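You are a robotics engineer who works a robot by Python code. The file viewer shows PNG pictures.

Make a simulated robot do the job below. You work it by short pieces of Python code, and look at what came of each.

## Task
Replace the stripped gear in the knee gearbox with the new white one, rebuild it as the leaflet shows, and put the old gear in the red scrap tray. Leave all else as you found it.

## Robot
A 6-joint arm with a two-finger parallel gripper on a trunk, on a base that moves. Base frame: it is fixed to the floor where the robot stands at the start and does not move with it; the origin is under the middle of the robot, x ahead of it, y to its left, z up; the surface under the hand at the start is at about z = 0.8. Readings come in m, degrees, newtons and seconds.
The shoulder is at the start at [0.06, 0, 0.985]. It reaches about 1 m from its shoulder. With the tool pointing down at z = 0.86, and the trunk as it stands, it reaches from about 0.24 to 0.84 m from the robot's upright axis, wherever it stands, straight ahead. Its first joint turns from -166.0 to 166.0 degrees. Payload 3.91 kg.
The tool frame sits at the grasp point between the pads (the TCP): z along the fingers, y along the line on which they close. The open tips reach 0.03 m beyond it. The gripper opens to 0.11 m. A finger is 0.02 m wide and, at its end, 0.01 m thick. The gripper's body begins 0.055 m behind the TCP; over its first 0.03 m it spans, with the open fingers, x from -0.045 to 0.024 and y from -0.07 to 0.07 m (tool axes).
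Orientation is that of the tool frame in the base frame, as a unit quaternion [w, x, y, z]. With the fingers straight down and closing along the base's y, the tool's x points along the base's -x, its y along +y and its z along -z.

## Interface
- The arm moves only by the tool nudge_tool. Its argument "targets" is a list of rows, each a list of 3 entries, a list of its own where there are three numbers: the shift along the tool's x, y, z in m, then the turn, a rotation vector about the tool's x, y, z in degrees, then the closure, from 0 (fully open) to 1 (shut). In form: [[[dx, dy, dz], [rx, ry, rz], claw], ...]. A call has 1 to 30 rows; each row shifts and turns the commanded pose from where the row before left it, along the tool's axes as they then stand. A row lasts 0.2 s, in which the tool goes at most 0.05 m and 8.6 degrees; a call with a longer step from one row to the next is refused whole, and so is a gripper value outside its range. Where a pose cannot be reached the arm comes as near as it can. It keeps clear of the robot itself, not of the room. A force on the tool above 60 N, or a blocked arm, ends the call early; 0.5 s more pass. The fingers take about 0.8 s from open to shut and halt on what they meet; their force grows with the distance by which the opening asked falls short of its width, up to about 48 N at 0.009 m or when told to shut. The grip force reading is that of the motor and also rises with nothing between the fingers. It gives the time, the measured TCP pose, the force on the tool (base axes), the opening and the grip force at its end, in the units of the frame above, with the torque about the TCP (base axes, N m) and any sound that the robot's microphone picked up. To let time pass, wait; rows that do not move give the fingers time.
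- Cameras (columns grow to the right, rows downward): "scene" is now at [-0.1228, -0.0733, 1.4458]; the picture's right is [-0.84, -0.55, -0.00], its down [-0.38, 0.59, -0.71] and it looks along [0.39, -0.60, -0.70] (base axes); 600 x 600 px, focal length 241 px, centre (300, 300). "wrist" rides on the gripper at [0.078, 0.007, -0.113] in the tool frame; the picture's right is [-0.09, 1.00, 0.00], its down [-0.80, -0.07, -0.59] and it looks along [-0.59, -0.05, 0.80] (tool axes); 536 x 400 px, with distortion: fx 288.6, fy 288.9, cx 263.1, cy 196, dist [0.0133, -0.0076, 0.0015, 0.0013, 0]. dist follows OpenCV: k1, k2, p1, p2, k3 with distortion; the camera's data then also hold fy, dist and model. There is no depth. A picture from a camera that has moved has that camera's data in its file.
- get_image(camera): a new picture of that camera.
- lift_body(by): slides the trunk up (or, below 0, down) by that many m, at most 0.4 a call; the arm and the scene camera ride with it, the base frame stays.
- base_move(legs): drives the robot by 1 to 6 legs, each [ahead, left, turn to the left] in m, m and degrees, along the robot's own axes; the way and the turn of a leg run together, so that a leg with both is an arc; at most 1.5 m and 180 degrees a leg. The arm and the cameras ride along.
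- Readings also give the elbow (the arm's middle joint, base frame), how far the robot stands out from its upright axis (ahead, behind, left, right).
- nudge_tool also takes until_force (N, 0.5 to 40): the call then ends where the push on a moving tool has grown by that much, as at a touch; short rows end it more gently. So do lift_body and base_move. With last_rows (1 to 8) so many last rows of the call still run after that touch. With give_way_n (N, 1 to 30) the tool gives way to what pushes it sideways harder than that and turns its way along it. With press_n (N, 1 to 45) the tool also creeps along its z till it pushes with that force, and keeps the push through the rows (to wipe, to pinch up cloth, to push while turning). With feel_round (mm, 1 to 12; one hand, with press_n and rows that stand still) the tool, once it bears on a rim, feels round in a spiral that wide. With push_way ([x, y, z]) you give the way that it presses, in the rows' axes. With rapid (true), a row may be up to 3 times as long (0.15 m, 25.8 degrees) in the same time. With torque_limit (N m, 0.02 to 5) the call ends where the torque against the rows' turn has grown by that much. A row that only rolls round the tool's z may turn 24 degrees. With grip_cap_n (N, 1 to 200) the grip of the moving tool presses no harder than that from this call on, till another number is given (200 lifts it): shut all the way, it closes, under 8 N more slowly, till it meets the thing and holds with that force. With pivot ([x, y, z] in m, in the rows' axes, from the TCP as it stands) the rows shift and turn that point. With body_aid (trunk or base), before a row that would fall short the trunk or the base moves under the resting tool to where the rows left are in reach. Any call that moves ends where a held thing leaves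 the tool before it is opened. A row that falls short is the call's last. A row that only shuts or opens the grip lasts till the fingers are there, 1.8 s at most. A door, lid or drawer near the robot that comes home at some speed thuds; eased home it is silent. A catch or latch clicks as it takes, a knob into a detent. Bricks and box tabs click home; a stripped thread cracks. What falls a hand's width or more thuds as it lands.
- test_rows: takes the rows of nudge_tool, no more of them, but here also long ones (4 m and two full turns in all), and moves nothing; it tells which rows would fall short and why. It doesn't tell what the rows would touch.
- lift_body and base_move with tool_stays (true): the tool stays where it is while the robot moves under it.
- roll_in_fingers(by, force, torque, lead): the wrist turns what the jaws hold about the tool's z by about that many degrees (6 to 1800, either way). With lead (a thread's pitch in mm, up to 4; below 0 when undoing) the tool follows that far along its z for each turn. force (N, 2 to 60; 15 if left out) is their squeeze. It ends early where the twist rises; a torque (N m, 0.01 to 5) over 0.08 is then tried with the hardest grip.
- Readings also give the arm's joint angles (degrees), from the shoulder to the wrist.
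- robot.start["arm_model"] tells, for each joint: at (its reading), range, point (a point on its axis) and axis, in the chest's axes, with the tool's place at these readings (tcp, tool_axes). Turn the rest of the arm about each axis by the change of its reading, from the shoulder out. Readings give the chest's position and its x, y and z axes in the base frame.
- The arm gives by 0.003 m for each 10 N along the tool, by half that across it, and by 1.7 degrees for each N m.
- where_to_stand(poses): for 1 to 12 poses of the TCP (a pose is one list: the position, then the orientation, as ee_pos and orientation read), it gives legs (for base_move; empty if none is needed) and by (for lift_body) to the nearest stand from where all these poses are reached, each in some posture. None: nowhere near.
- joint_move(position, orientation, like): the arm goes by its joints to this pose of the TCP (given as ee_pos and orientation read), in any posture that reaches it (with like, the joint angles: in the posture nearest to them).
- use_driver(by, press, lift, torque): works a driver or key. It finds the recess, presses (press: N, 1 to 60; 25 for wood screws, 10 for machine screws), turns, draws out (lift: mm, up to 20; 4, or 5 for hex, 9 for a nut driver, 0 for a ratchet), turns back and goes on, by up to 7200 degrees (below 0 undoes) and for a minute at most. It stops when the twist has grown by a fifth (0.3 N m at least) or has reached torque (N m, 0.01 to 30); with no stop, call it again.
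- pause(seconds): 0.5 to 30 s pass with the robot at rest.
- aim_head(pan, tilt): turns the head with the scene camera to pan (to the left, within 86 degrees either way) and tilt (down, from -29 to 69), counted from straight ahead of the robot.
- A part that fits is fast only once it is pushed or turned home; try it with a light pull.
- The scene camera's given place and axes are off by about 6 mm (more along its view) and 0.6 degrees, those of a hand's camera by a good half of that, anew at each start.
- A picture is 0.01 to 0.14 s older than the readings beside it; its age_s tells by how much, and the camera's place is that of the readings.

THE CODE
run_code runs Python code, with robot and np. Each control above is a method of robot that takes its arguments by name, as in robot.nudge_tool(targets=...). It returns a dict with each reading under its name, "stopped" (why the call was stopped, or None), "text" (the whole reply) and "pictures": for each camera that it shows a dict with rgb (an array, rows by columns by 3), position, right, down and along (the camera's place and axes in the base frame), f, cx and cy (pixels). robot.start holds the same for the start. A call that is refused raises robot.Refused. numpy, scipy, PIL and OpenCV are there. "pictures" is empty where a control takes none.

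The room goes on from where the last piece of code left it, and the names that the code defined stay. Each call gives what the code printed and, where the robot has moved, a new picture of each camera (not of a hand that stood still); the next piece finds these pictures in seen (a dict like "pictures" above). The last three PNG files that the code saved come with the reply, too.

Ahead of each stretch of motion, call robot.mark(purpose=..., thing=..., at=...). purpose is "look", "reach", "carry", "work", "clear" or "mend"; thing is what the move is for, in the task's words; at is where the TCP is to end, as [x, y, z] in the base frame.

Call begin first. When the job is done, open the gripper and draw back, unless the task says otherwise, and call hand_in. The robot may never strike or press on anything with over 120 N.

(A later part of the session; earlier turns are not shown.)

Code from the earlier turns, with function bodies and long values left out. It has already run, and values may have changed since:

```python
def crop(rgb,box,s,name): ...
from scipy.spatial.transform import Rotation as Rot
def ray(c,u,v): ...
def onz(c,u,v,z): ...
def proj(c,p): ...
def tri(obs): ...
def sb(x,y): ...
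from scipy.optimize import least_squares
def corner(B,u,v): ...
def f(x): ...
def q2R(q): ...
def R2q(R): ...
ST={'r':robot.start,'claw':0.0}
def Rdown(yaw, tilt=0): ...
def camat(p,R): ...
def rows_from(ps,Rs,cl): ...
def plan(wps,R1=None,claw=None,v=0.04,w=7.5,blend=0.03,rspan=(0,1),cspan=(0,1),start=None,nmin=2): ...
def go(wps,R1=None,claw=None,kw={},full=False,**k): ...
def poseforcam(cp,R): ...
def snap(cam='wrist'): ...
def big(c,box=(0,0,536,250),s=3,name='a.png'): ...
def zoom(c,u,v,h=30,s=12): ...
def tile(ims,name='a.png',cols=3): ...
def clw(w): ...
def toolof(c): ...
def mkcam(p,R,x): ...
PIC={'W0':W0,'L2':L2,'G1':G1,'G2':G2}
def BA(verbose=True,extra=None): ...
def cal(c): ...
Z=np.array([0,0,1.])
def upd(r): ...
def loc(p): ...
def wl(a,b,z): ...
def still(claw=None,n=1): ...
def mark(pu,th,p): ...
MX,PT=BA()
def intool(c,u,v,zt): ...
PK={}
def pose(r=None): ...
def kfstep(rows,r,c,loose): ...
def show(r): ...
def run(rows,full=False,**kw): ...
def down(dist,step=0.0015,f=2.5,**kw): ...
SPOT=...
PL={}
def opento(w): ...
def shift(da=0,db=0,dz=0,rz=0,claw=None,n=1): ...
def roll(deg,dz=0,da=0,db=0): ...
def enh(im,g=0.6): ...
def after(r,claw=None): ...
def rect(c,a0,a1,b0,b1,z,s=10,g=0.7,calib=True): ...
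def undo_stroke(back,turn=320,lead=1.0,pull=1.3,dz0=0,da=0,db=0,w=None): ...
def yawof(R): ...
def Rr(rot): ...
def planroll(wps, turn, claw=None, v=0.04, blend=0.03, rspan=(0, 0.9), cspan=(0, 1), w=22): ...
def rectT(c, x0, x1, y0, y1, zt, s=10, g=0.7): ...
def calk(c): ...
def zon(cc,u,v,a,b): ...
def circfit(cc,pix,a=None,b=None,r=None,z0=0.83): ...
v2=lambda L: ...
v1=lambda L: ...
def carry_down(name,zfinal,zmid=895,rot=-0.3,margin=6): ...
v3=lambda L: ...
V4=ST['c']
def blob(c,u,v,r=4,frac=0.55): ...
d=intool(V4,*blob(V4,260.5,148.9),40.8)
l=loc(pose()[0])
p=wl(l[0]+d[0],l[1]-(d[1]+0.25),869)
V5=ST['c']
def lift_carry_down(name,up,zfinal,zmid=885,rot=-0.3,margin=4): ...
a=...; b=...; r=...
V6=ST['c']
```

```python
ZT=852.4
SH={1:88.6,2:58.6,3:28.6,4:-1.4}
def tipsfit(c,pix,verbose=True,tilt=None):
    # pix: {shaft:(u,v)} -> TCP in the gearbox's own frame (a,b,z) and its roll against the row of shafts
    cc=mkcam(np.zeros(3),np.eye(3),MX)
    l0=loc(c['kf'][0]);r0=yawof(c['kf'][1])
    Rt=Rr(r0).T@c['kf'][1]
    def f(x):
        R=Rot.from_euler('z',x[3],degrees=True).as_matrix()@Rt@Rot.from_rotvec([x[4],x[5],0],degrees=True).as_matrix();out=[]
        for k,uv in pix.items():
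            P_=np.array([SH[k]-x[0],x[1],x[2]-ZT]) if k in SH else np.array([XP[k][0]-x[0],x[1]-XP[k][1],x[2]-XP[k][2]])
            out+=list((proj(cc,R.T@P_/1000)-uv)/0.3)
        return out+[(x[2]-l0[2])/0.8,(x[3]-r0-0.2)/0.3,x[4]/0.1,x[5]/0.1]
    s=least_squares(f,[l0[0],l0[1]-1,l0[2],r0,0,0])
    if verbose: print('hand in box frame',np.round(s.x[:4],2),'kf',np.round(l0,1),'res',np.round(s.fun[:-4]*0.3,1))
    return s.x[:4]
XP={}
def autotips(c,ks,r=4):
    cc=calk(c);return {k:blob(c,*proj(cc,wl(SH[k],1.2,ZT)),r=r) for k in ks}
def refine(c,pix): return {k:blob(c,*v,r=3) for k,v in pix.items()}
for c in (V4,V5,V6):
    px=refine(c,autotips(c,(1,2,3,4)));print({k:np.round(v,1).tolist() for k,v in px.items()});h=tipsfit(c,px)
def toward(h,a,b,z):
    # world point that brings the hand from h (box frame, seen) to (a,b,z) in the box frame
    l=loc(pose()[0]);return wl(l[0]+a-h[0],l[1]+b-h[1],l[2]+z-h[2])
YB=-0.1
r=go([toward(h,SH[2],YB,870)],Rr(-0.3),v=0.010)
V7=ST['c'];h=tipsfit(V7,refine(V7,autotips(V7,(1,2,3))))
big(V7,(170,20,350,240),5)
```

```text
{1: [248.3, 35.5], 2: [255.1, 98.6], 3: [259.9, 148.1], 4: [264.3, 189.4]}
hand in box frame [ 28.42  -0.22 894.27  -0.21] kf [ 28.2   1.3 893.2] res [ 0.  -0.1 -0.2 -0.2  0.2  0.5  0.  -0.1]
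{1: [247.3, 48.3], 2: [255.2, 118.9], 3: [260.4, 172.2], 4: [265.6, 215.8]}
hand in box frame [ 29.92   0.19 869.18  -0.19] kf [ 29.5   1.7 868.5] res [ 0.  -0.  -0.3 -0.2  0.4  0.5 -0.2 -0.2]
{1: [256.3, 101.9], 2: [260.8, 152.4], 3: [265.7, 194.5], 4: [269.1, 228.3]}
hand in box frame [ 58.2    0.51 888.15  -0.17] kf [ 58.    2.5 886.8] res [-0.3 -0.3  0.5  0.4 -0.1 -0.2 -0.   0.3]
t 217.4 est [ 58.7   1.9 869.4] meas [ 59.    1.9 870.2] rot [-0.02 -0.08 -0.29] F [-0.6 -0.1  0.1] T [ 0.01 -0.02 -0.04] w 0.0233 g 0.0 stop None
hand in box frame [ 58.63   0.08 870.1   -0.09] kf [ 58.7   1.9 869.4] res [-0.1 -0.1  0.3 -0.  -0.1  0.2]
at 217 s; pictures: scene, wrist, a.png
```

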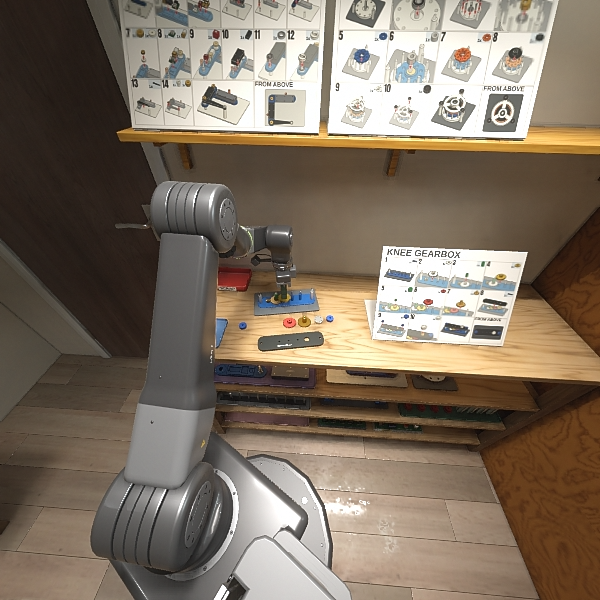

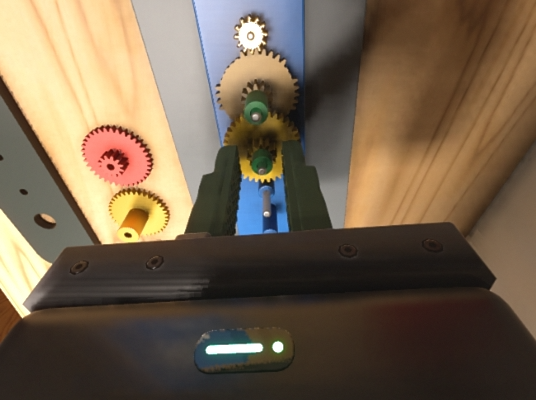

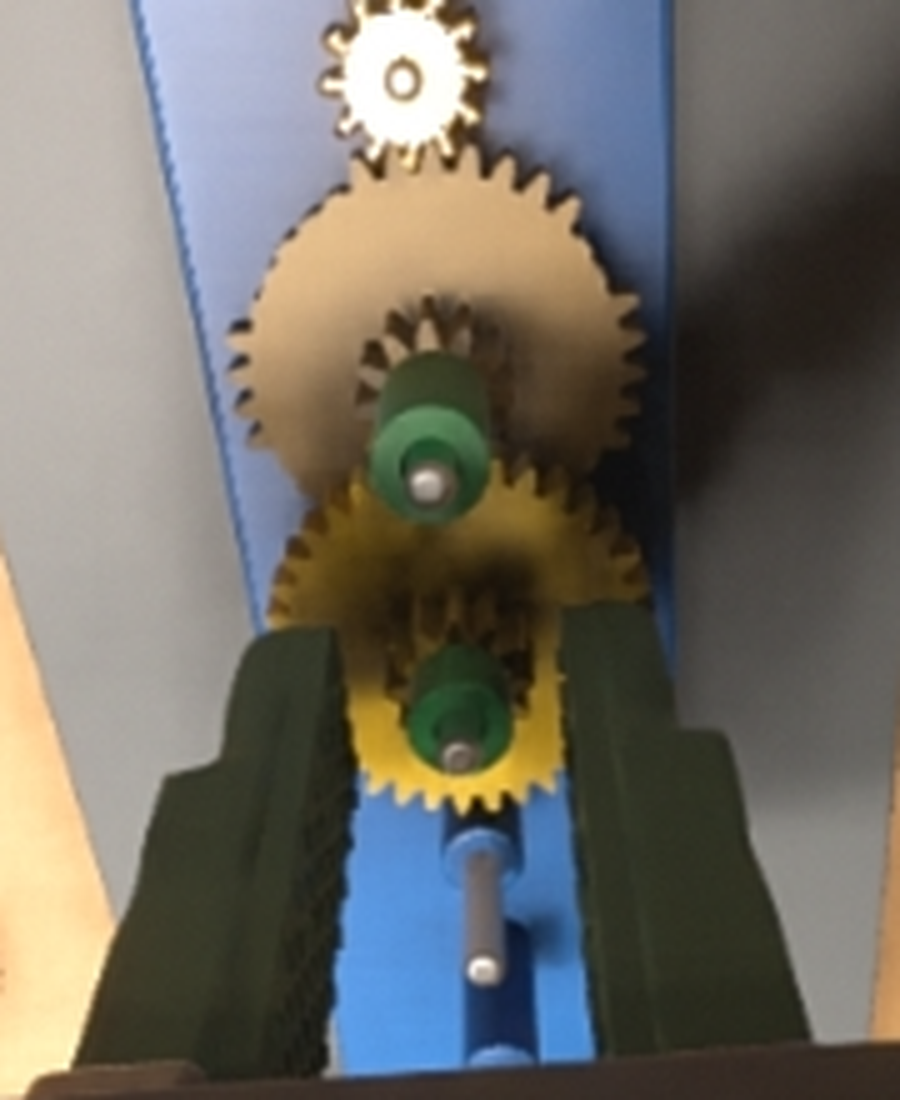

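```python
r=run(still(1.0),grip_cap_n=14)
PK['short']=(pose(),ST['c'])
a,b=SPOT['short'];mark('carry','short green sleeve',wl(a,b,830))
r=run(shift(dz=3,n=2)+shift(dz=18,n=4),until_force=5)
PK['short_up']=(pose(),ST['c'])
tile([enh(zoom(c,258,150,60,6),0.7) for c in (PK['short'][1],ST['c'])])
```

```text
t 218.8 est [ 58.8   1.8 869.8] meas [ 59.    1.7 870.4] rot [-0.01 -0.11 -0.31] F [-0.4 -1.5  0.1] T [-0.01 -0.   -0.01] w 0.0111 g 17.1 stop None
  >> mean force: [0.26, -0.29, 0.2]
t 220.5 est [ 58.9   1.6 890.9] meas [ 59.3   1.  891.4] rot [ 0.01 -0.11 -0.31] F [-0.4 -0.7 -0.7] T [-0.01 -0.01 -0.01] w 0.011 g 17.2 stop None
at 221 s; pictures: scene, wrist, a.png
```

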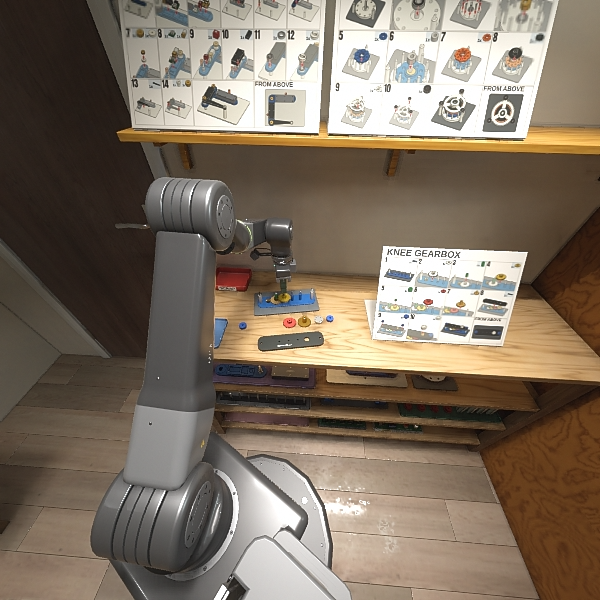

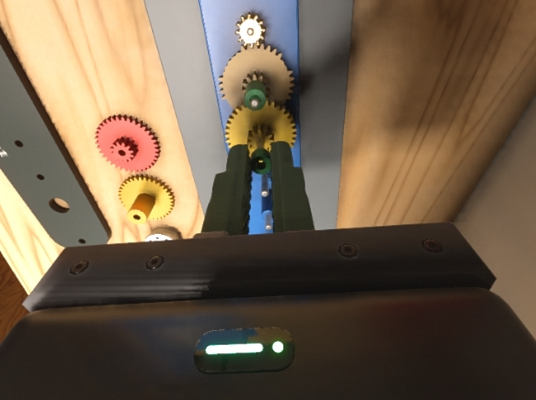

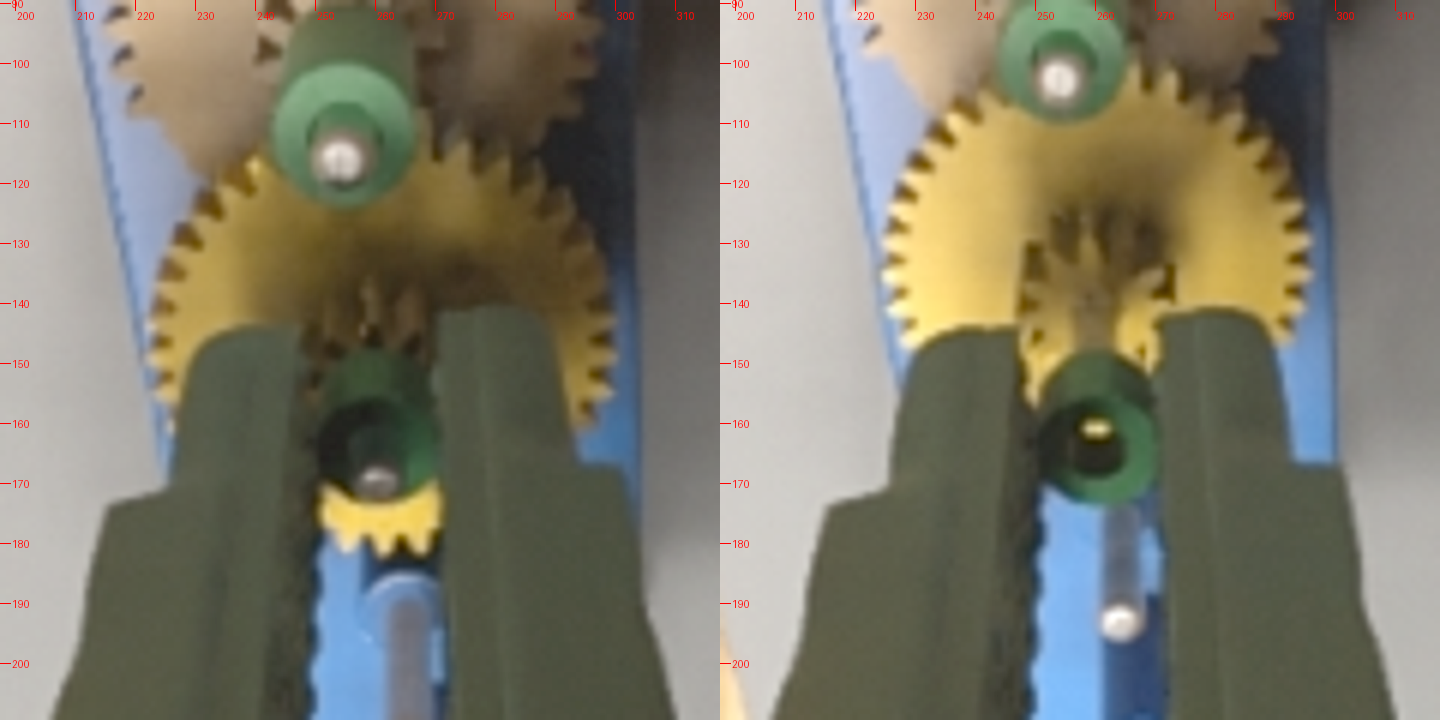

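```python
r=carry_down('short',830.6,zmid=880,margin=4)
if r['stopped']:
    a,b=SPOT['short'];mark('clear','short green sleeve',wl(a,b,870))
    r=run(opento(0.023));PL['short_open']=(pose(),ST['c'])
    mark('reach','yellow gear',wl(58.8,1.7,860))
    r=go([wl(a,b,890),wl(58.8,1.7,910),wl(58.8,1.7,888)],Rr(-0.3),claw=clw(0.028),blend=0.03,v=0.033)
V8=ST['c'];h=tipsfit(V8,refine(V8,autotips(V8,(1,2,3,4))))
tile([enh(zoom(c,258,150,60,5),0.7) for c in (PL['short'][1],PL['short_open'][1],V8)])
```

```text
t 222.2 est [ 91.6 108.  835.3] meas [ 90.8 108.  836.5] rot [ 0.01 -0.01 -0.31] F [1.4 0.5 0.3] T [0.02 0.02 0.  ] w 0.011 g 17.3 stop None
t 223.6 est [ 92.  107.9 831.7] meas [ 92.8 107.8 831.7] rot [ 0.05 -0.02 -0.31] F [-0.2  0.7  0.3] T [-0.01 -0.01 -0.01] w 0.011 g 16.7 stop stopped in row 5: the force on the tool changed by as much as was asked; the commanded pose now lies on the row's line, as far along as the tool got
  >> stopped in row 5: the force on the tool changed by as much as was asked; the commanded pose now lies on the row's line, as far along as the tool got
t 224.3 est [ 92.3 107.7 831.7] meas [ 92.9 107.2 831.7] rot [ 0.08 -0.04 -0.32] F [-0.9  0.6  0.5] T [ 0.   -0.03  0.  ] w 0.023 g 0.1 stop None
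  >> mean force: [-0.12, -0.02, 0.24]
t 226.5 est [ 59.    1.3 887.7] meas [ 59.3   0.5 887.4] rot [-0.03 -0.   -0.32] F [ 1.2 -0.6  0.1] T [ 0.03 -0.03  0.01] w 0.0299 g 0.2 stop None
hand in box frame [ 58.82  -0.94 888.77  -0.05] kf [ 59.    1.3 887.7] res [-0.  -0.2 -0.   0.2  0.2 -0.  -0.1  0.1]
at 226 s; pictures: scene, wrist, a.png
```

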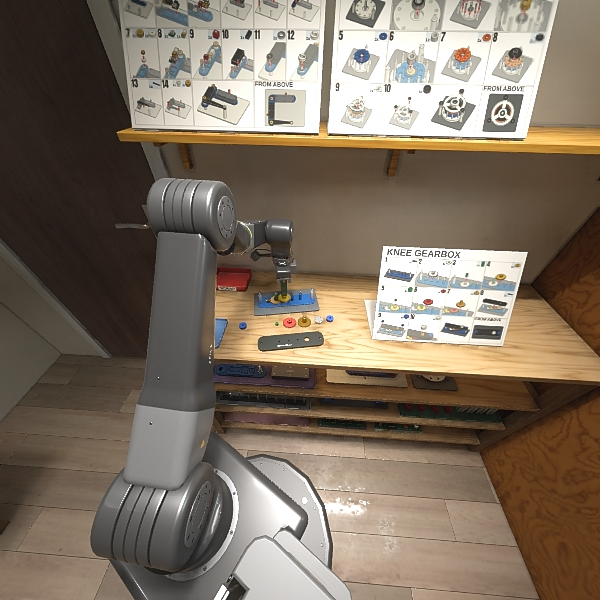

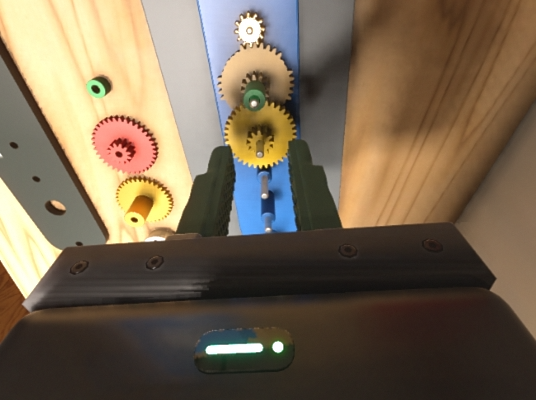

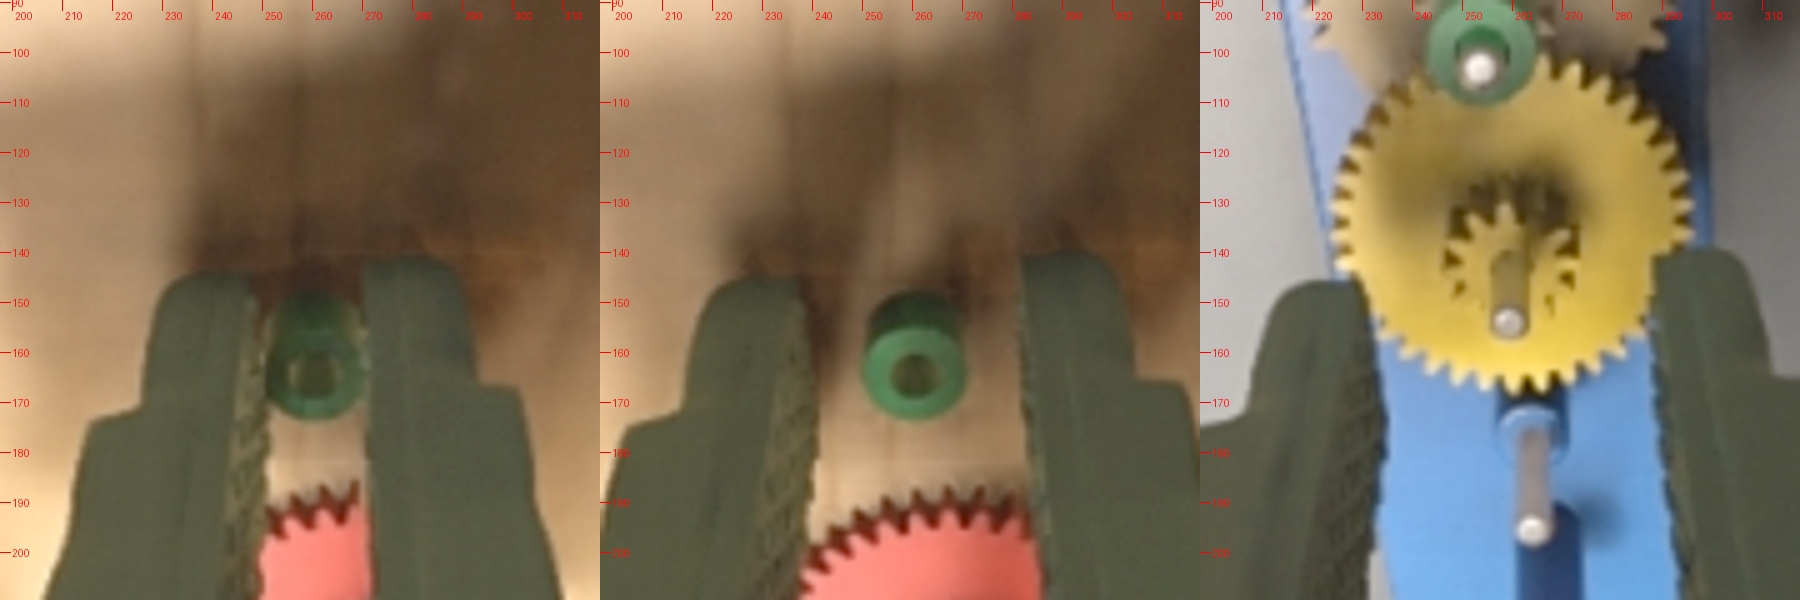

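```python
r=go([toward(h,SH[2],YB,860.2)],Rr(-0.3),v=0.011)
V9=ST['c'];h=tipsfit(V9,refine(V9,autotips(V9,(1,2,3))))
rows=still(1.0)
if abs(h[1]-YB)>0.6 or abs(h[0]-SH[2])>0.9: rows=shift(SH[2]-h[0],YB-h[1],0)+rows
r=run(rows,grip_cap_n=20)
PK['yellow']=(pose(),ST['c']);h=tipsfit(ST['c'],refine(ST['c'],autotips(ST['c'],(1,2,3))))
a,b=SPOT['yellow'];mark('carry','yellow gear',wl(a,b,837))
r=run(shift(dz=3,n=2)+shift(dz=15,n=3),until_force=5)
tile([enh(zoom(c,258,150,75,4),0.7) for c in (V9,PK['yellow'][1],ST['c'])])
```

```text
t 227.9 est [ 59.2   2.2 859.2] meas [ 60.2   2.5 859.3] rot [ 0.02 -0.01 -0.32] F [-0.4  0.1  0.3] T [-0.    0.04 -0.01] w 0.033 g 0.2 stop None
hand in box frame [ 59.03   0.06 858.99  -0.07] kf [ 59.2   2.2 859.2] res [ 0.  -0.2 -0.   0.5 -0.  -0.3]
t 229.3 est [ 59.1   2.2 859.2] meas [ 59.    2.2 859.3] rot [ 0.03  0.01 -0.34] F [-0.1 -1.1  0.1] T [ 0.02 -0.03  0.01] w 0.0136 g 18.8 stop None
  >> mean force: [0.35, -0.37, -0.01]
hand in box frame [ 58.39  -0.14 858.66  -0.07] kf [ 59.1   2.2 859.2] res [ 0.   0.5 -0.  -1.1 -0.   0.6]
t 231.0 est [ 59.1   2.2 872.4] meas [ 59.    2.1 872.4] rot [ 0.02  0.02 -0.36] F [ 0.1 -0.6  0.1] T [-0.03 -0.02  0.02] w 0.0136 g 18.9 stop stopped in row 5: the force on the tool changed by as much as was asked; the commanded pose now lies on the row's line, as far along as the tool got
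  >> stopped in row 5: the force on the tool changed by as much as was asked; the commanded pose now lies on the row's line, as far along as the tool got
at 231 s; pictures: scene, wrist, a.png
```

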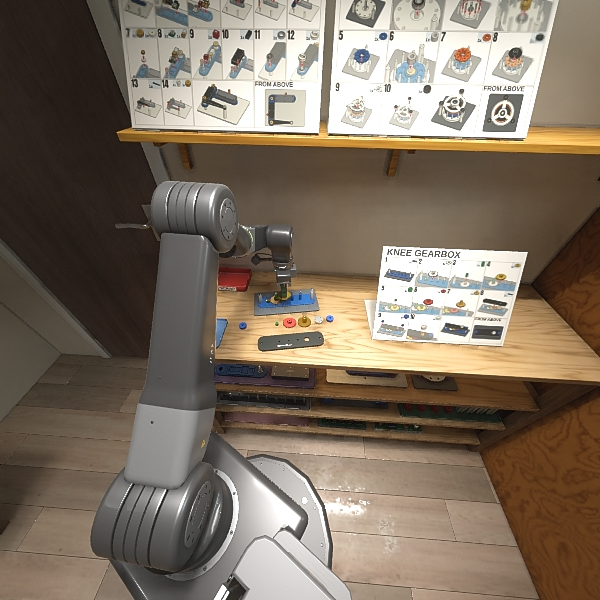

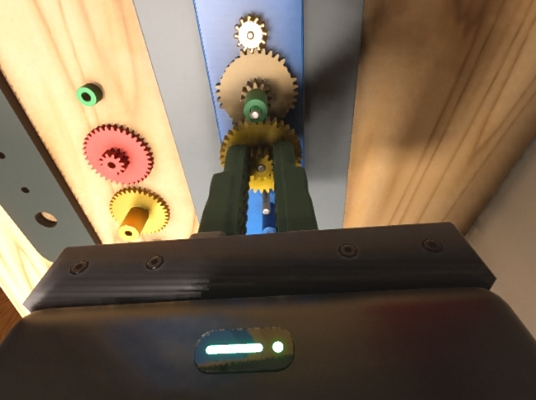

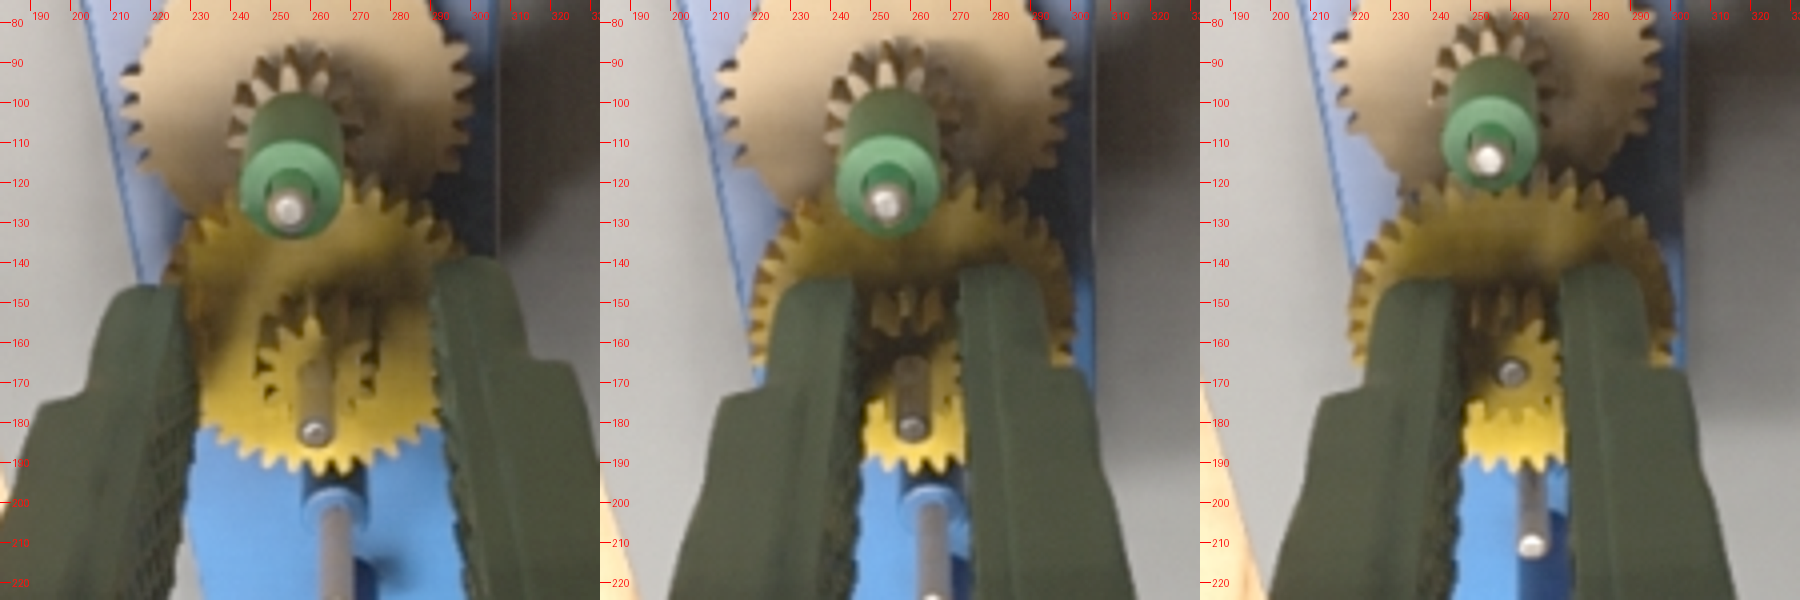

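```python
r=run(shift(dz=24,n=7),until_force=7)
PK['yellow_up']=(pose(),ST['c'])
tile([enh(zoom(c,258,150,75,5),0.7) for c in (PK['yellow'][1],ST['c'])])
```

```text
t 232.8 est [ 59.1   2.2 896.1] meas [ 59.    2.1 895.9] rot [ 0.01  0.03 -0.38] F [-0.6 -0.  -0.1] T [-0.01 -0.02  0.01] w 0.0136 g 18.4 stop None
at 233 s; pictures: scene, wrist, a.png
```

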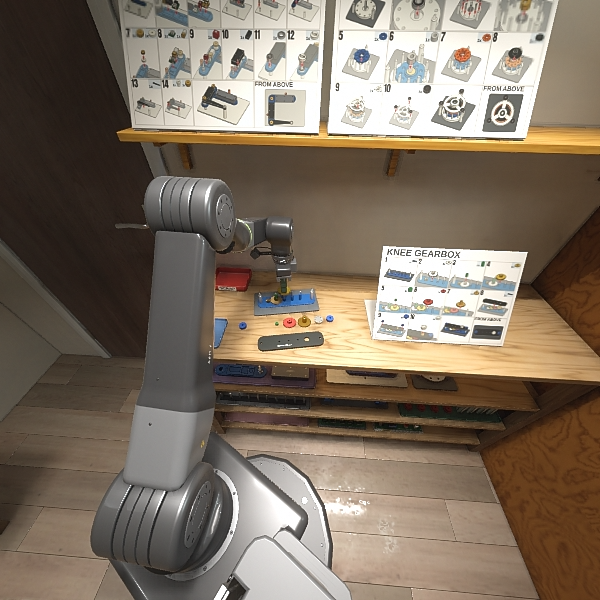

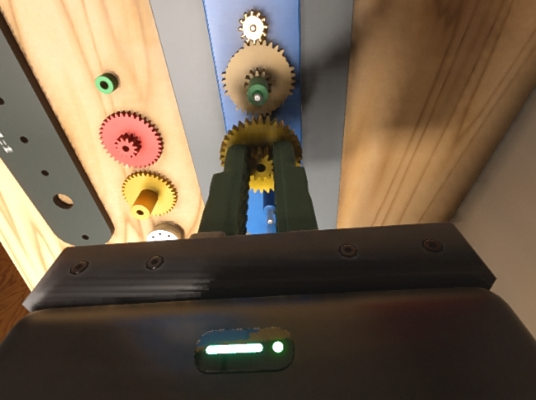

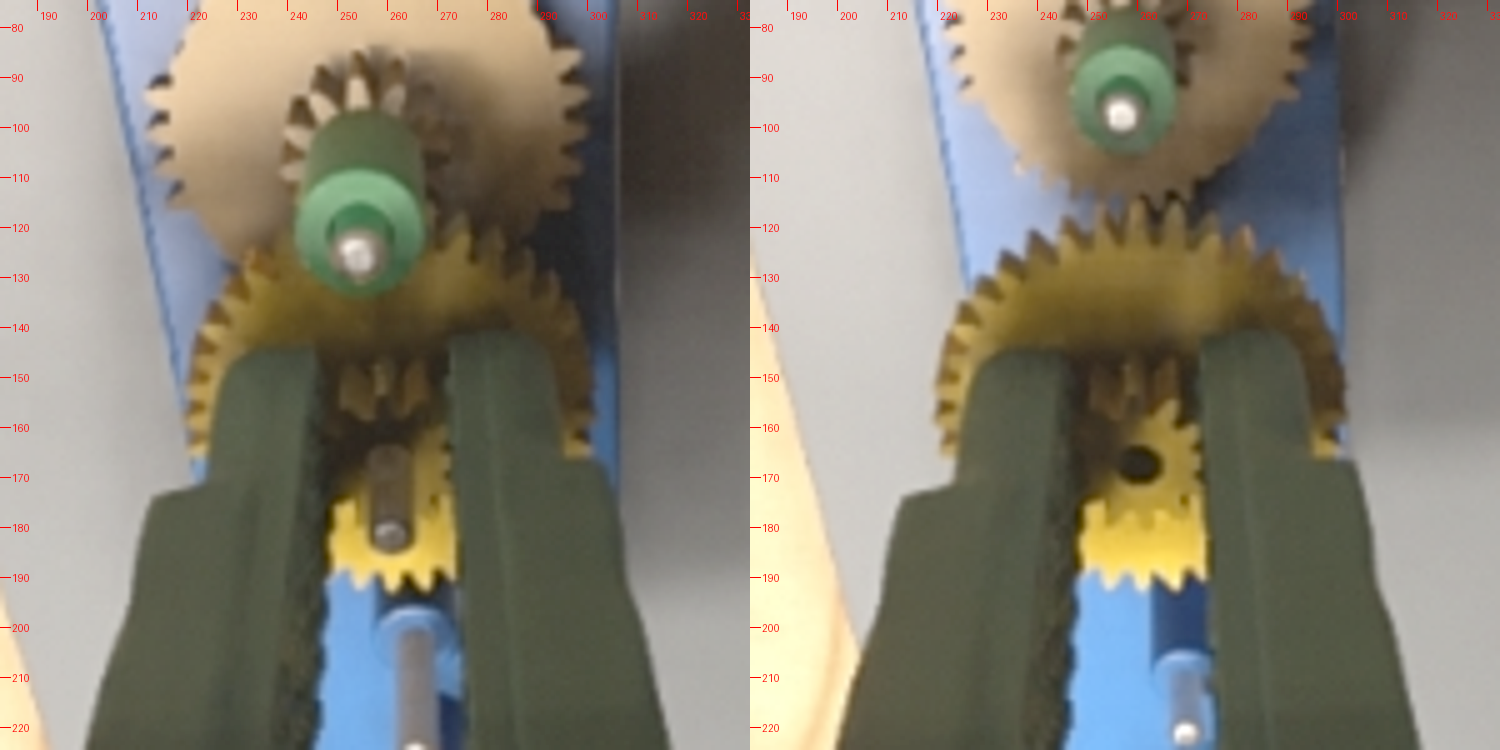

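```python
r=carry_down('yellow',836.2,zmid=885,margin=4)
if r['stopped']:
    a,b=SPOT['yellow'];mark('clear','yellow gear',wl(a,b,875))
    r=run(opento(0.027));PL['yellow_open']=(pose(),ST['c'])
    mark('reach','long green sleeve',wl(89,2,863))
    r=go([wl(a,b,890),wl(89,2,910),wl(89,2,888)],Rr(-0.3),claw=clw(0.023),blend=0.03,v=0.033)
V10=ST['c'];h=tipsfit(V10,refine(V10,autotips(V10,(1,2,3))))
big(V10,(170,20,350,240),5)
big(PL['yellow'][1],(336,0,536,240),5,'b.png')
```

```text
t 234.6 est [133.8 108.8 840.2] meas [133.4 110.2 840.3] rot [ 0.   -0.02 -0.21] F [-0.4 -0.  -0.4] T [ 0.01 -0.01 -0.01] w 0.0136 g 18.8 stop None
t 236.2 est [134.1 108.6 836.3] meas [134.5 108.1 836.3] rot [-0.01 -0.05 -0.12] F [ 0.4 -0.2  0.4] T [-0.03  0.03 -0.01] w 0.0136 g 18.7 stop stopped in row 5: the force on the tool changed by as much as was asked; the commanded pose now lies on the row's line, as far along as the tool got
  >> stopped in row 5: the force on the tool changed by as much as was asked; the commanded pose now lies on the row's line, as far along as the tool got
t 236.9 est [134.1 108.5 836.5] meas [134.3 108.3 836.7] rot [-0.   -0.04 -0.07] F [-0.5 -0.5  0.2] T [-0.03 -0.    0.02] w 0.0278 g 0.0 stop None
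  >> mean force: [0.0, 0.34, -0.06]
t 238.9 est [ 88.5   1.9 887.7] meas [ 87.7   1.8 887.3] rot [-0.05 -0.01 -0.3 ] F [-0.1 -0.  -0.3] T [-0.03 -0.01 -0.01] w 0.0235 g 0.0 stop None
hand in box frame [ 86.95   0.62 887.83  -0.21] kf [ 88.5   1.9 887.7] res [-0.   0.1 -0.1 -0.2  0.1  0.2]
at 239 s; pictures: scene, wrist, a.png, b.png
```

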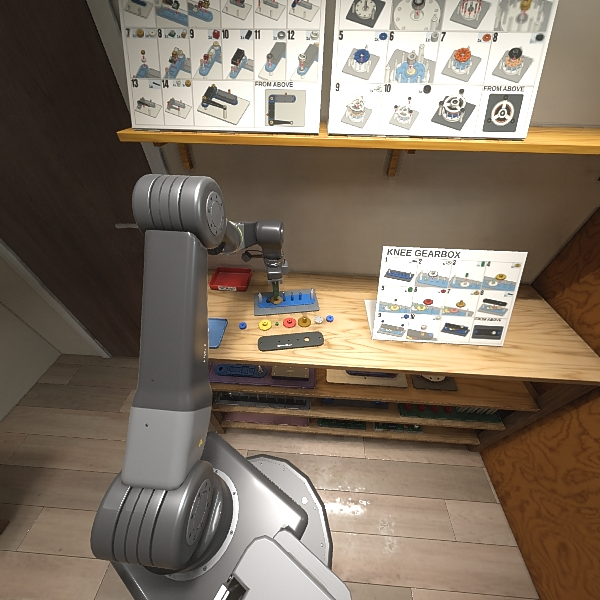

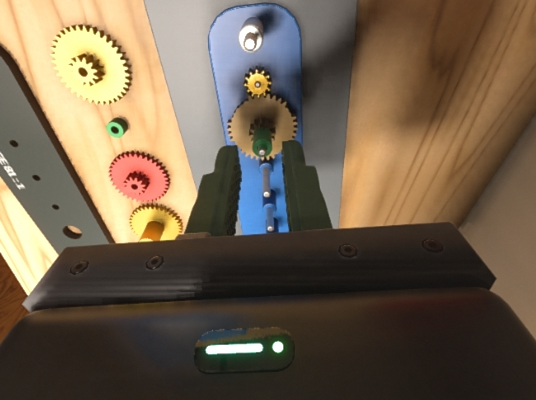

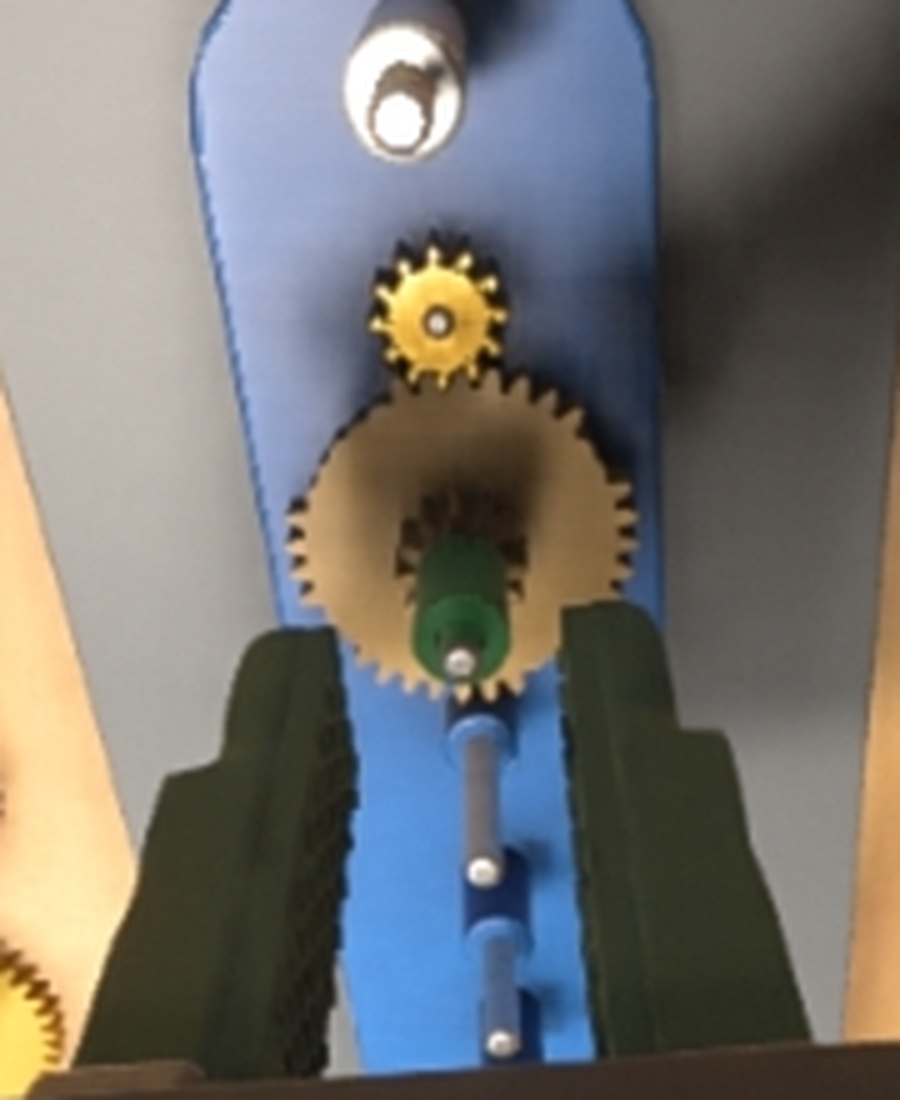

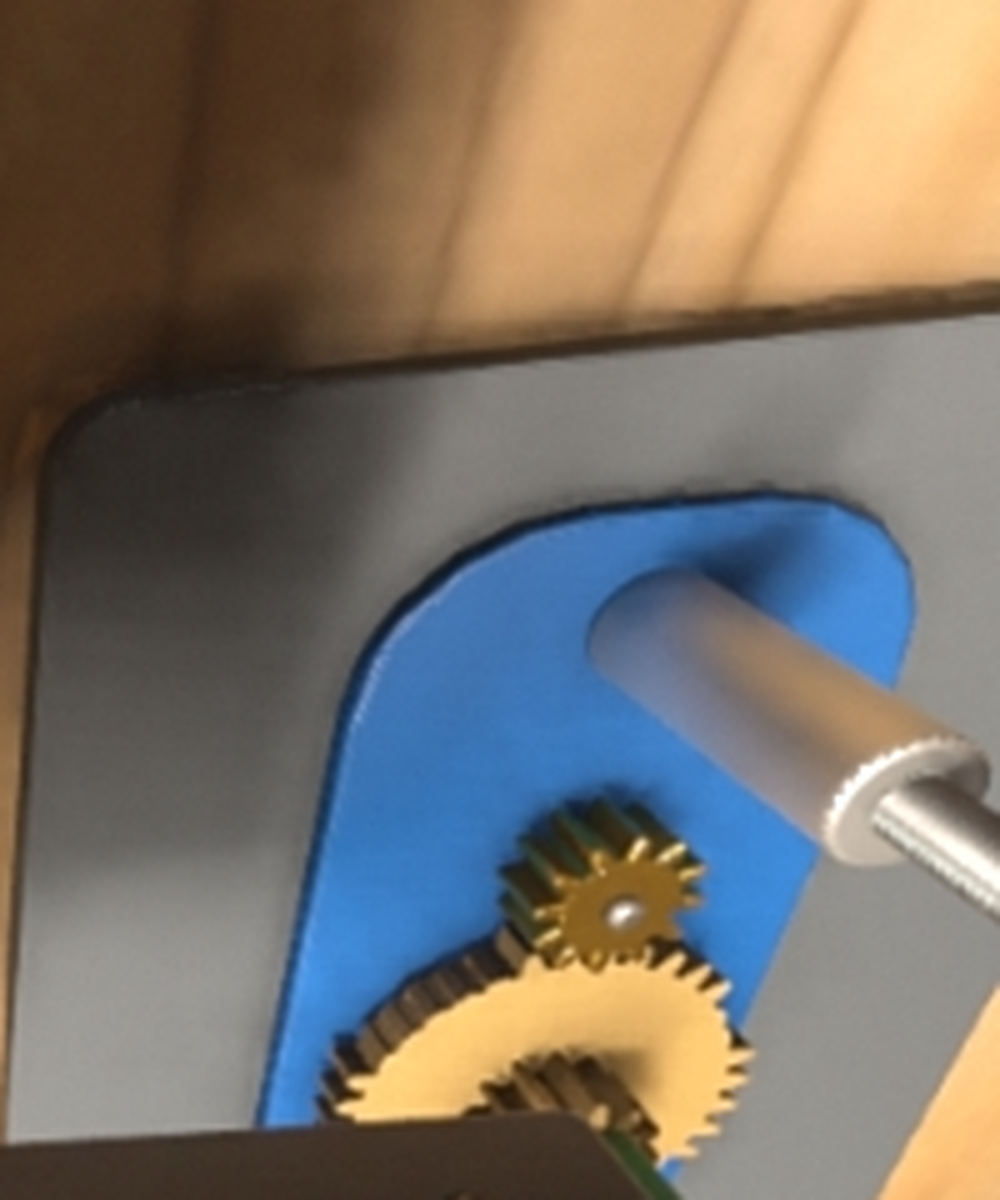

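```python
def grip_at(k,z,ks,cap,key):
    global h
    go([toward(h,SH[k],YB,z)],Rr(-0.3),v=0.011)
    c=ST['c'];h=tipsfit(c,refine(c,autotips(c,ks)))
    rows=still(1.0)
    if abs(h[1]-YB)>0.6 or abs(h[0]-SH[k])>0.9: rows=shift(SH[k]-h[0],YB-h[1],0)+rows
    run(rows,grip_cap_n=cap);PK[key]=(pose(),ST['c']);return c
c0=grip_at(1,862.5,(1,2),14,'long')
a,b=SPOT['long'];mark('carry','long green sleeve',wl(a,b,833))
r=run(shift(dz=3,n=2)+shift(dz=27,n=6),until_force=7)
PK['long_up']=(pose(),ST['c'])
tile([enh(zoom(c,258,150,75,4),0.7) for c in (c0,PK['long'][1],ST['c'])])
```

```text
t 240.0 est [ 90.3   1.2 862.2] meas [ 90.7   1.1 861.8] rot [-0.03 -0.   -0.32] F [ 0.2 -0.8  0.6] T [ 0.02 -0.01 -0.01] w 0.0235 g 0.1 stop None
hand in box frame [ 89.98  -0.42 862.     0.11] kf [ 90.3   1.2 862.2] res [ 0.2  0.  -0.3 -0. ]
t 241.5 est [ 89.    1.7 862.2] meas [ 89.    2.2 862.3] rot [-0.03  0.02 -0.32] F [ 0.5 -0.   0.6] T [-0.01 -0.02  0.01] w 0.0113 g 17.6 stop None
t 243.5 est [ 89.4   1.7 892.2] meas [ 90.7   2.  892.3] rot [-0.03  0.03 -0.33] F [-0.4  0.3  1.1] T [-0.02 -0.01  0.03] w 0.0112 g 17.0 stop None
at 244 s; pictures: scene, wrist, a.png
```

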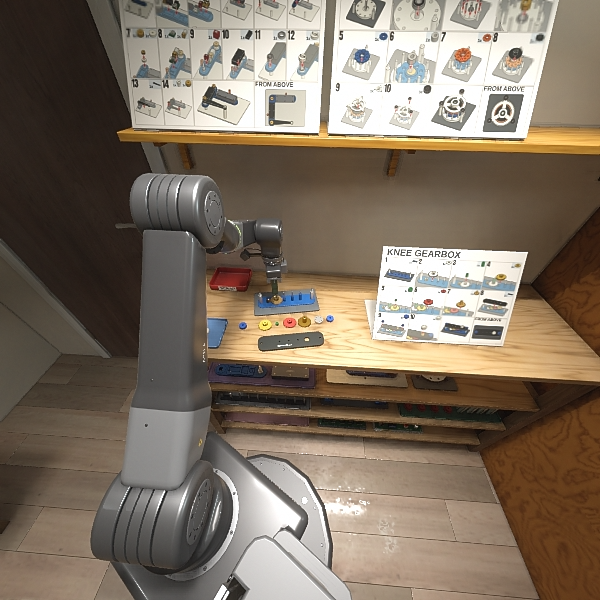

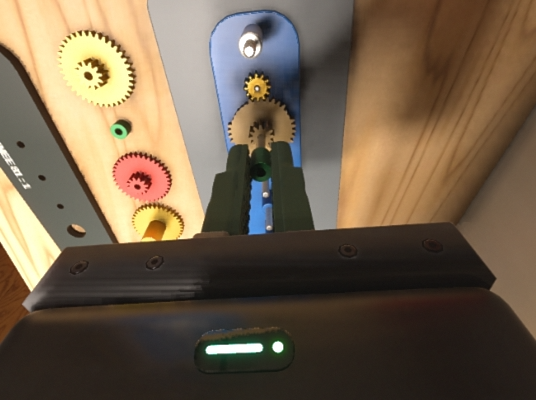

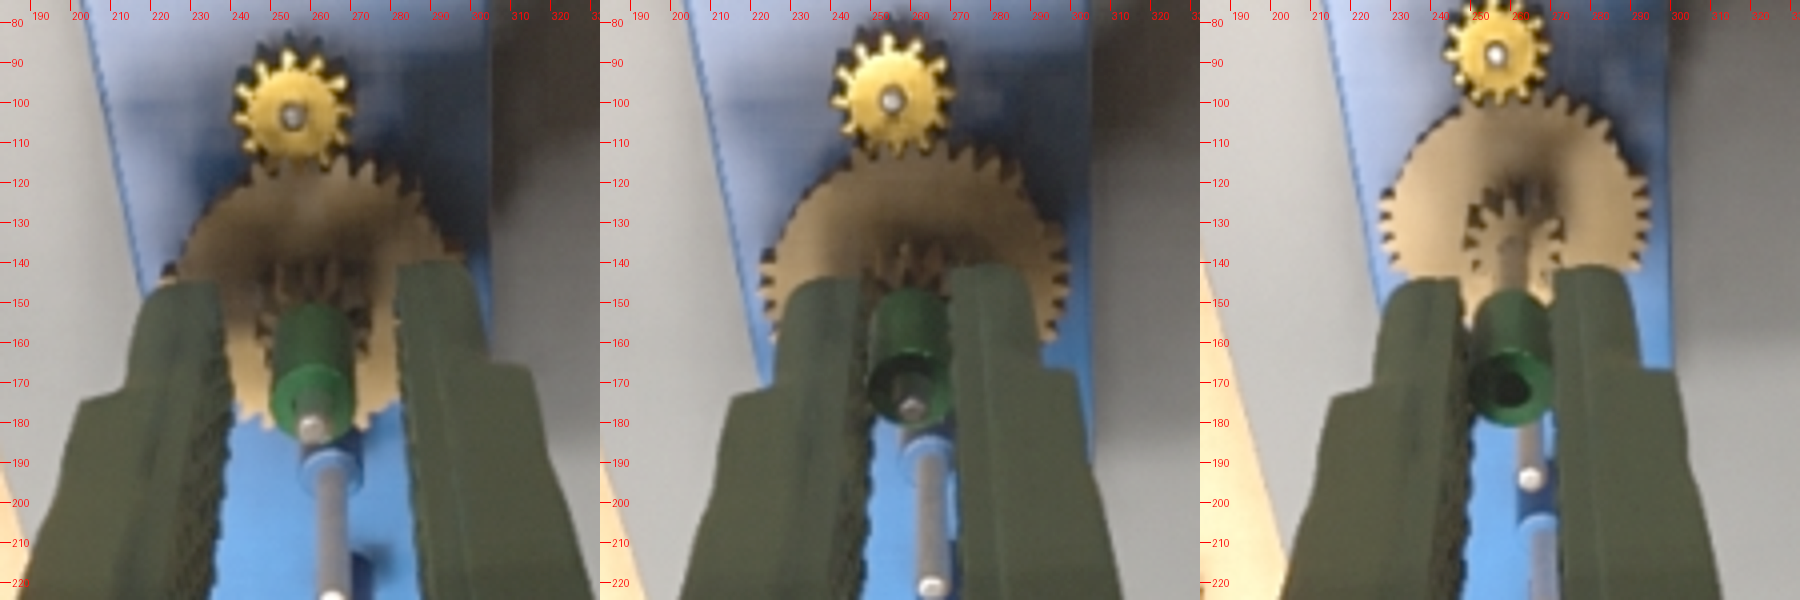

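```python
r=carry_down('long',832.7,zmid=885,margin=4)
if r['stopped']:
    a,b=SPOT['long'];mark('clear','long green sleeve',wl(a,b,875))
    r=run(opento(0.024));PL['long_open']=(pose(),ST['c'])
    mark('reach','stripped gear',wl(89,2,851))
    r=go([wl(a,b,897),wl(89,2,912),wl(89,2,886)],Rr(-0.3),claw=clw(0.029),blend=0.03,v=0.033)
V11=ST['c'];h=tipsfit(V11,refine(V11,autotips(V11,(1,2,3))))
tile([enh(zoom(c,258,150,60,5),0.7) for c in (PL['long'][1],PL['long_open'][1],V11)])
```

```text
t 245.3 est [176.5 107.9 836.8] meas [177.4 107.9 836.9] rot [ 0.02  0.01 -0.32] F [ 0.2 -1.  -0.4] T [0. 0. 0.] w 0.0112 g 17.8 stop None
t 246.9 est [176.6 108.3 833.2] meas [176.8 108.8 833.2] rot [ 0.03  0.05 -0.34] F [0.7 0.5 0.1] T [0.   0.   0.01] w 0.0112 g 17.4 stop stopped in row 6: the force on the tool changed by as much as was asked; the commanded pose now lies on the row's line, as far along as the tool got
  >> stopped in row 6: the force on the tool changed by as much as was asked; the commanded pose now lies on the row's line, as far along as the tool got
t 247.8 est [176.4 107.6 832.7] meas [175.9 106.1 832.3] rot [ 0.05  0.07 -0.35] F [ 0.4 -0.1  0. ] T [-0.03 -0.02 -0.02] w 0.0243 g 0.1 stop None
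  >> mean force: [0.29, 0.03, 0.26]
t 249.7 est [ 88.4   2.2 885.6] meas [ 87.4   2.6 885.2] rot [ 0.04  0.03 -0.32] F [-1.3 -0.2  0.5] T [ 0.03 -0.01 -0.01] w 0.0279 g 0.2 stop None
hand in box frame [ 86.7    0.46 885.34   0.01] kf [ 88.4   2.2 885.6] res [ 0.1  0.2 -0.1 -0.4 -0.   0.1]
at 250 s; pictures: scene, wrist, a.png
```

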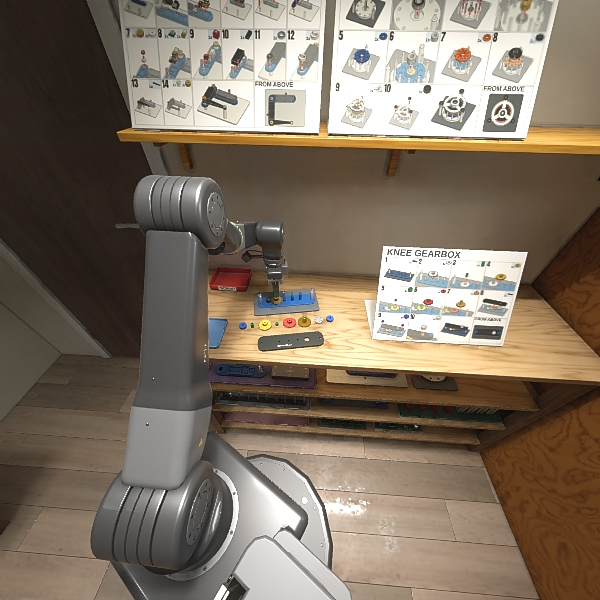

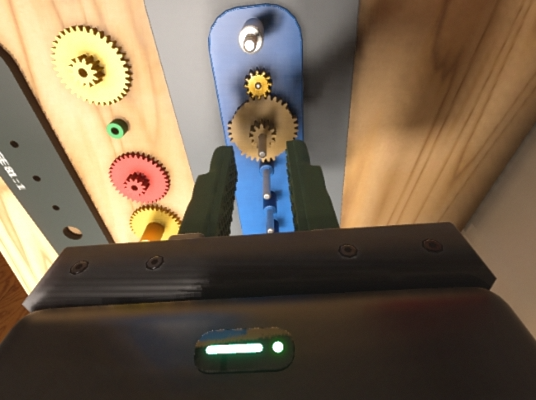

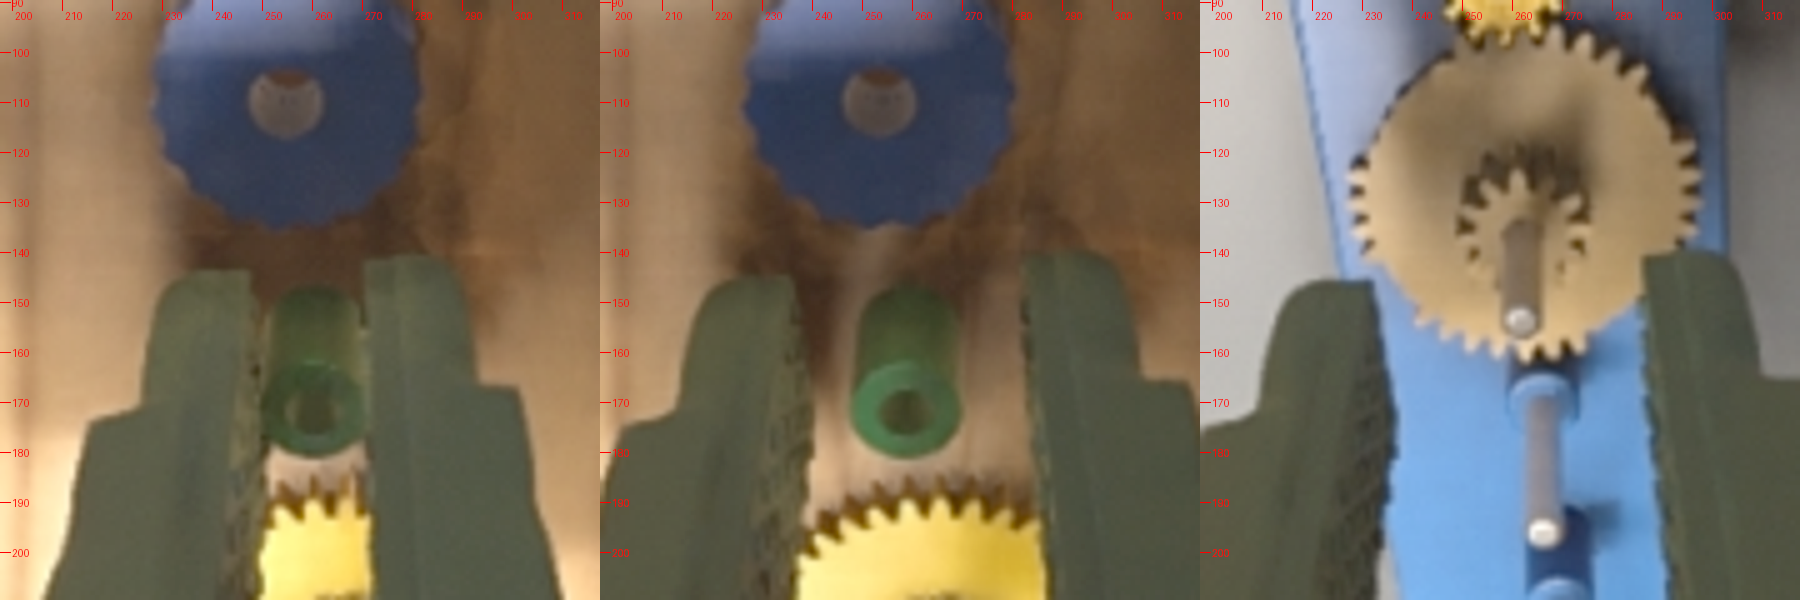

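```python
h=np.array([h[0]+1.0,h[1]-0.3,h[2],h[3]])
c0=grip_at(1,851,(1,2),20,'old')
mark('carry','stripped gear',[0.53,-0.56,0.84])
r=run(shift(dz=3,n=2)+shift(dz=44,n=9),until_force=8)
PK['old_up']=(pose(),ST['c'])
tile([enh(zoom(c,258,150,75,4),0.7) for c in (c0,PK['old'][1],ST['c'])])
Sx=snap('scene');crop(Sx['rgb'],(190,255,340,355),8,'b.png')
print({k:v for k,v in Sx.items() if k!='rgb'})
```

```text
t 251.1 est [ 89.6   1.8 851.7] meas [ 90.2   1.5 852.5] rot [-0.06  0.01 -0.33] F [ 0.2 -0.7  1.1] T [-0.02 -0.01  0.  ] w 0.0279 g 0.0 stop None
hand in box frame [ 91.41  -0.94 856.28  -0.27] kf [ 89.6   1.8 851.7] res [-0.2 -1.5  0.3  1.9]
t 252.6 est [ 86.9   2.5 851.6] meas [ 87.1   2.  851.4] rot [-0.07  0.03 -0.34] F [ 0.8 -0.6 -0.6] T [-0.03 -0.04  0.04] w 0.0134 g 18.3 stop None
t 255.3 est [ 87.1   2.2 898.4] meas [ 87.7   1.5 897.8] rot [-0.09  0.04 -0.34] F [-0.4  0.2 -0.2] T [-0.01  0.01 -0.02] w 0.0134 g 18.2 stop None
{'position': array([-0.1224, -0.0751,  1.4458]), 'right': array([-0.8382, -0.5453, -0.0007]), 'down': array([-0.3813,  0.587 , -0.7142]), 'along': array([ 0.3899, -0.5984, -0.6999]), 'f': 241.2, 'cx': 300.0, 'cy': 300.0, 'age_s': 0.027}
at 255 s; pictures: scene, wrist, a.png, b.png
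```

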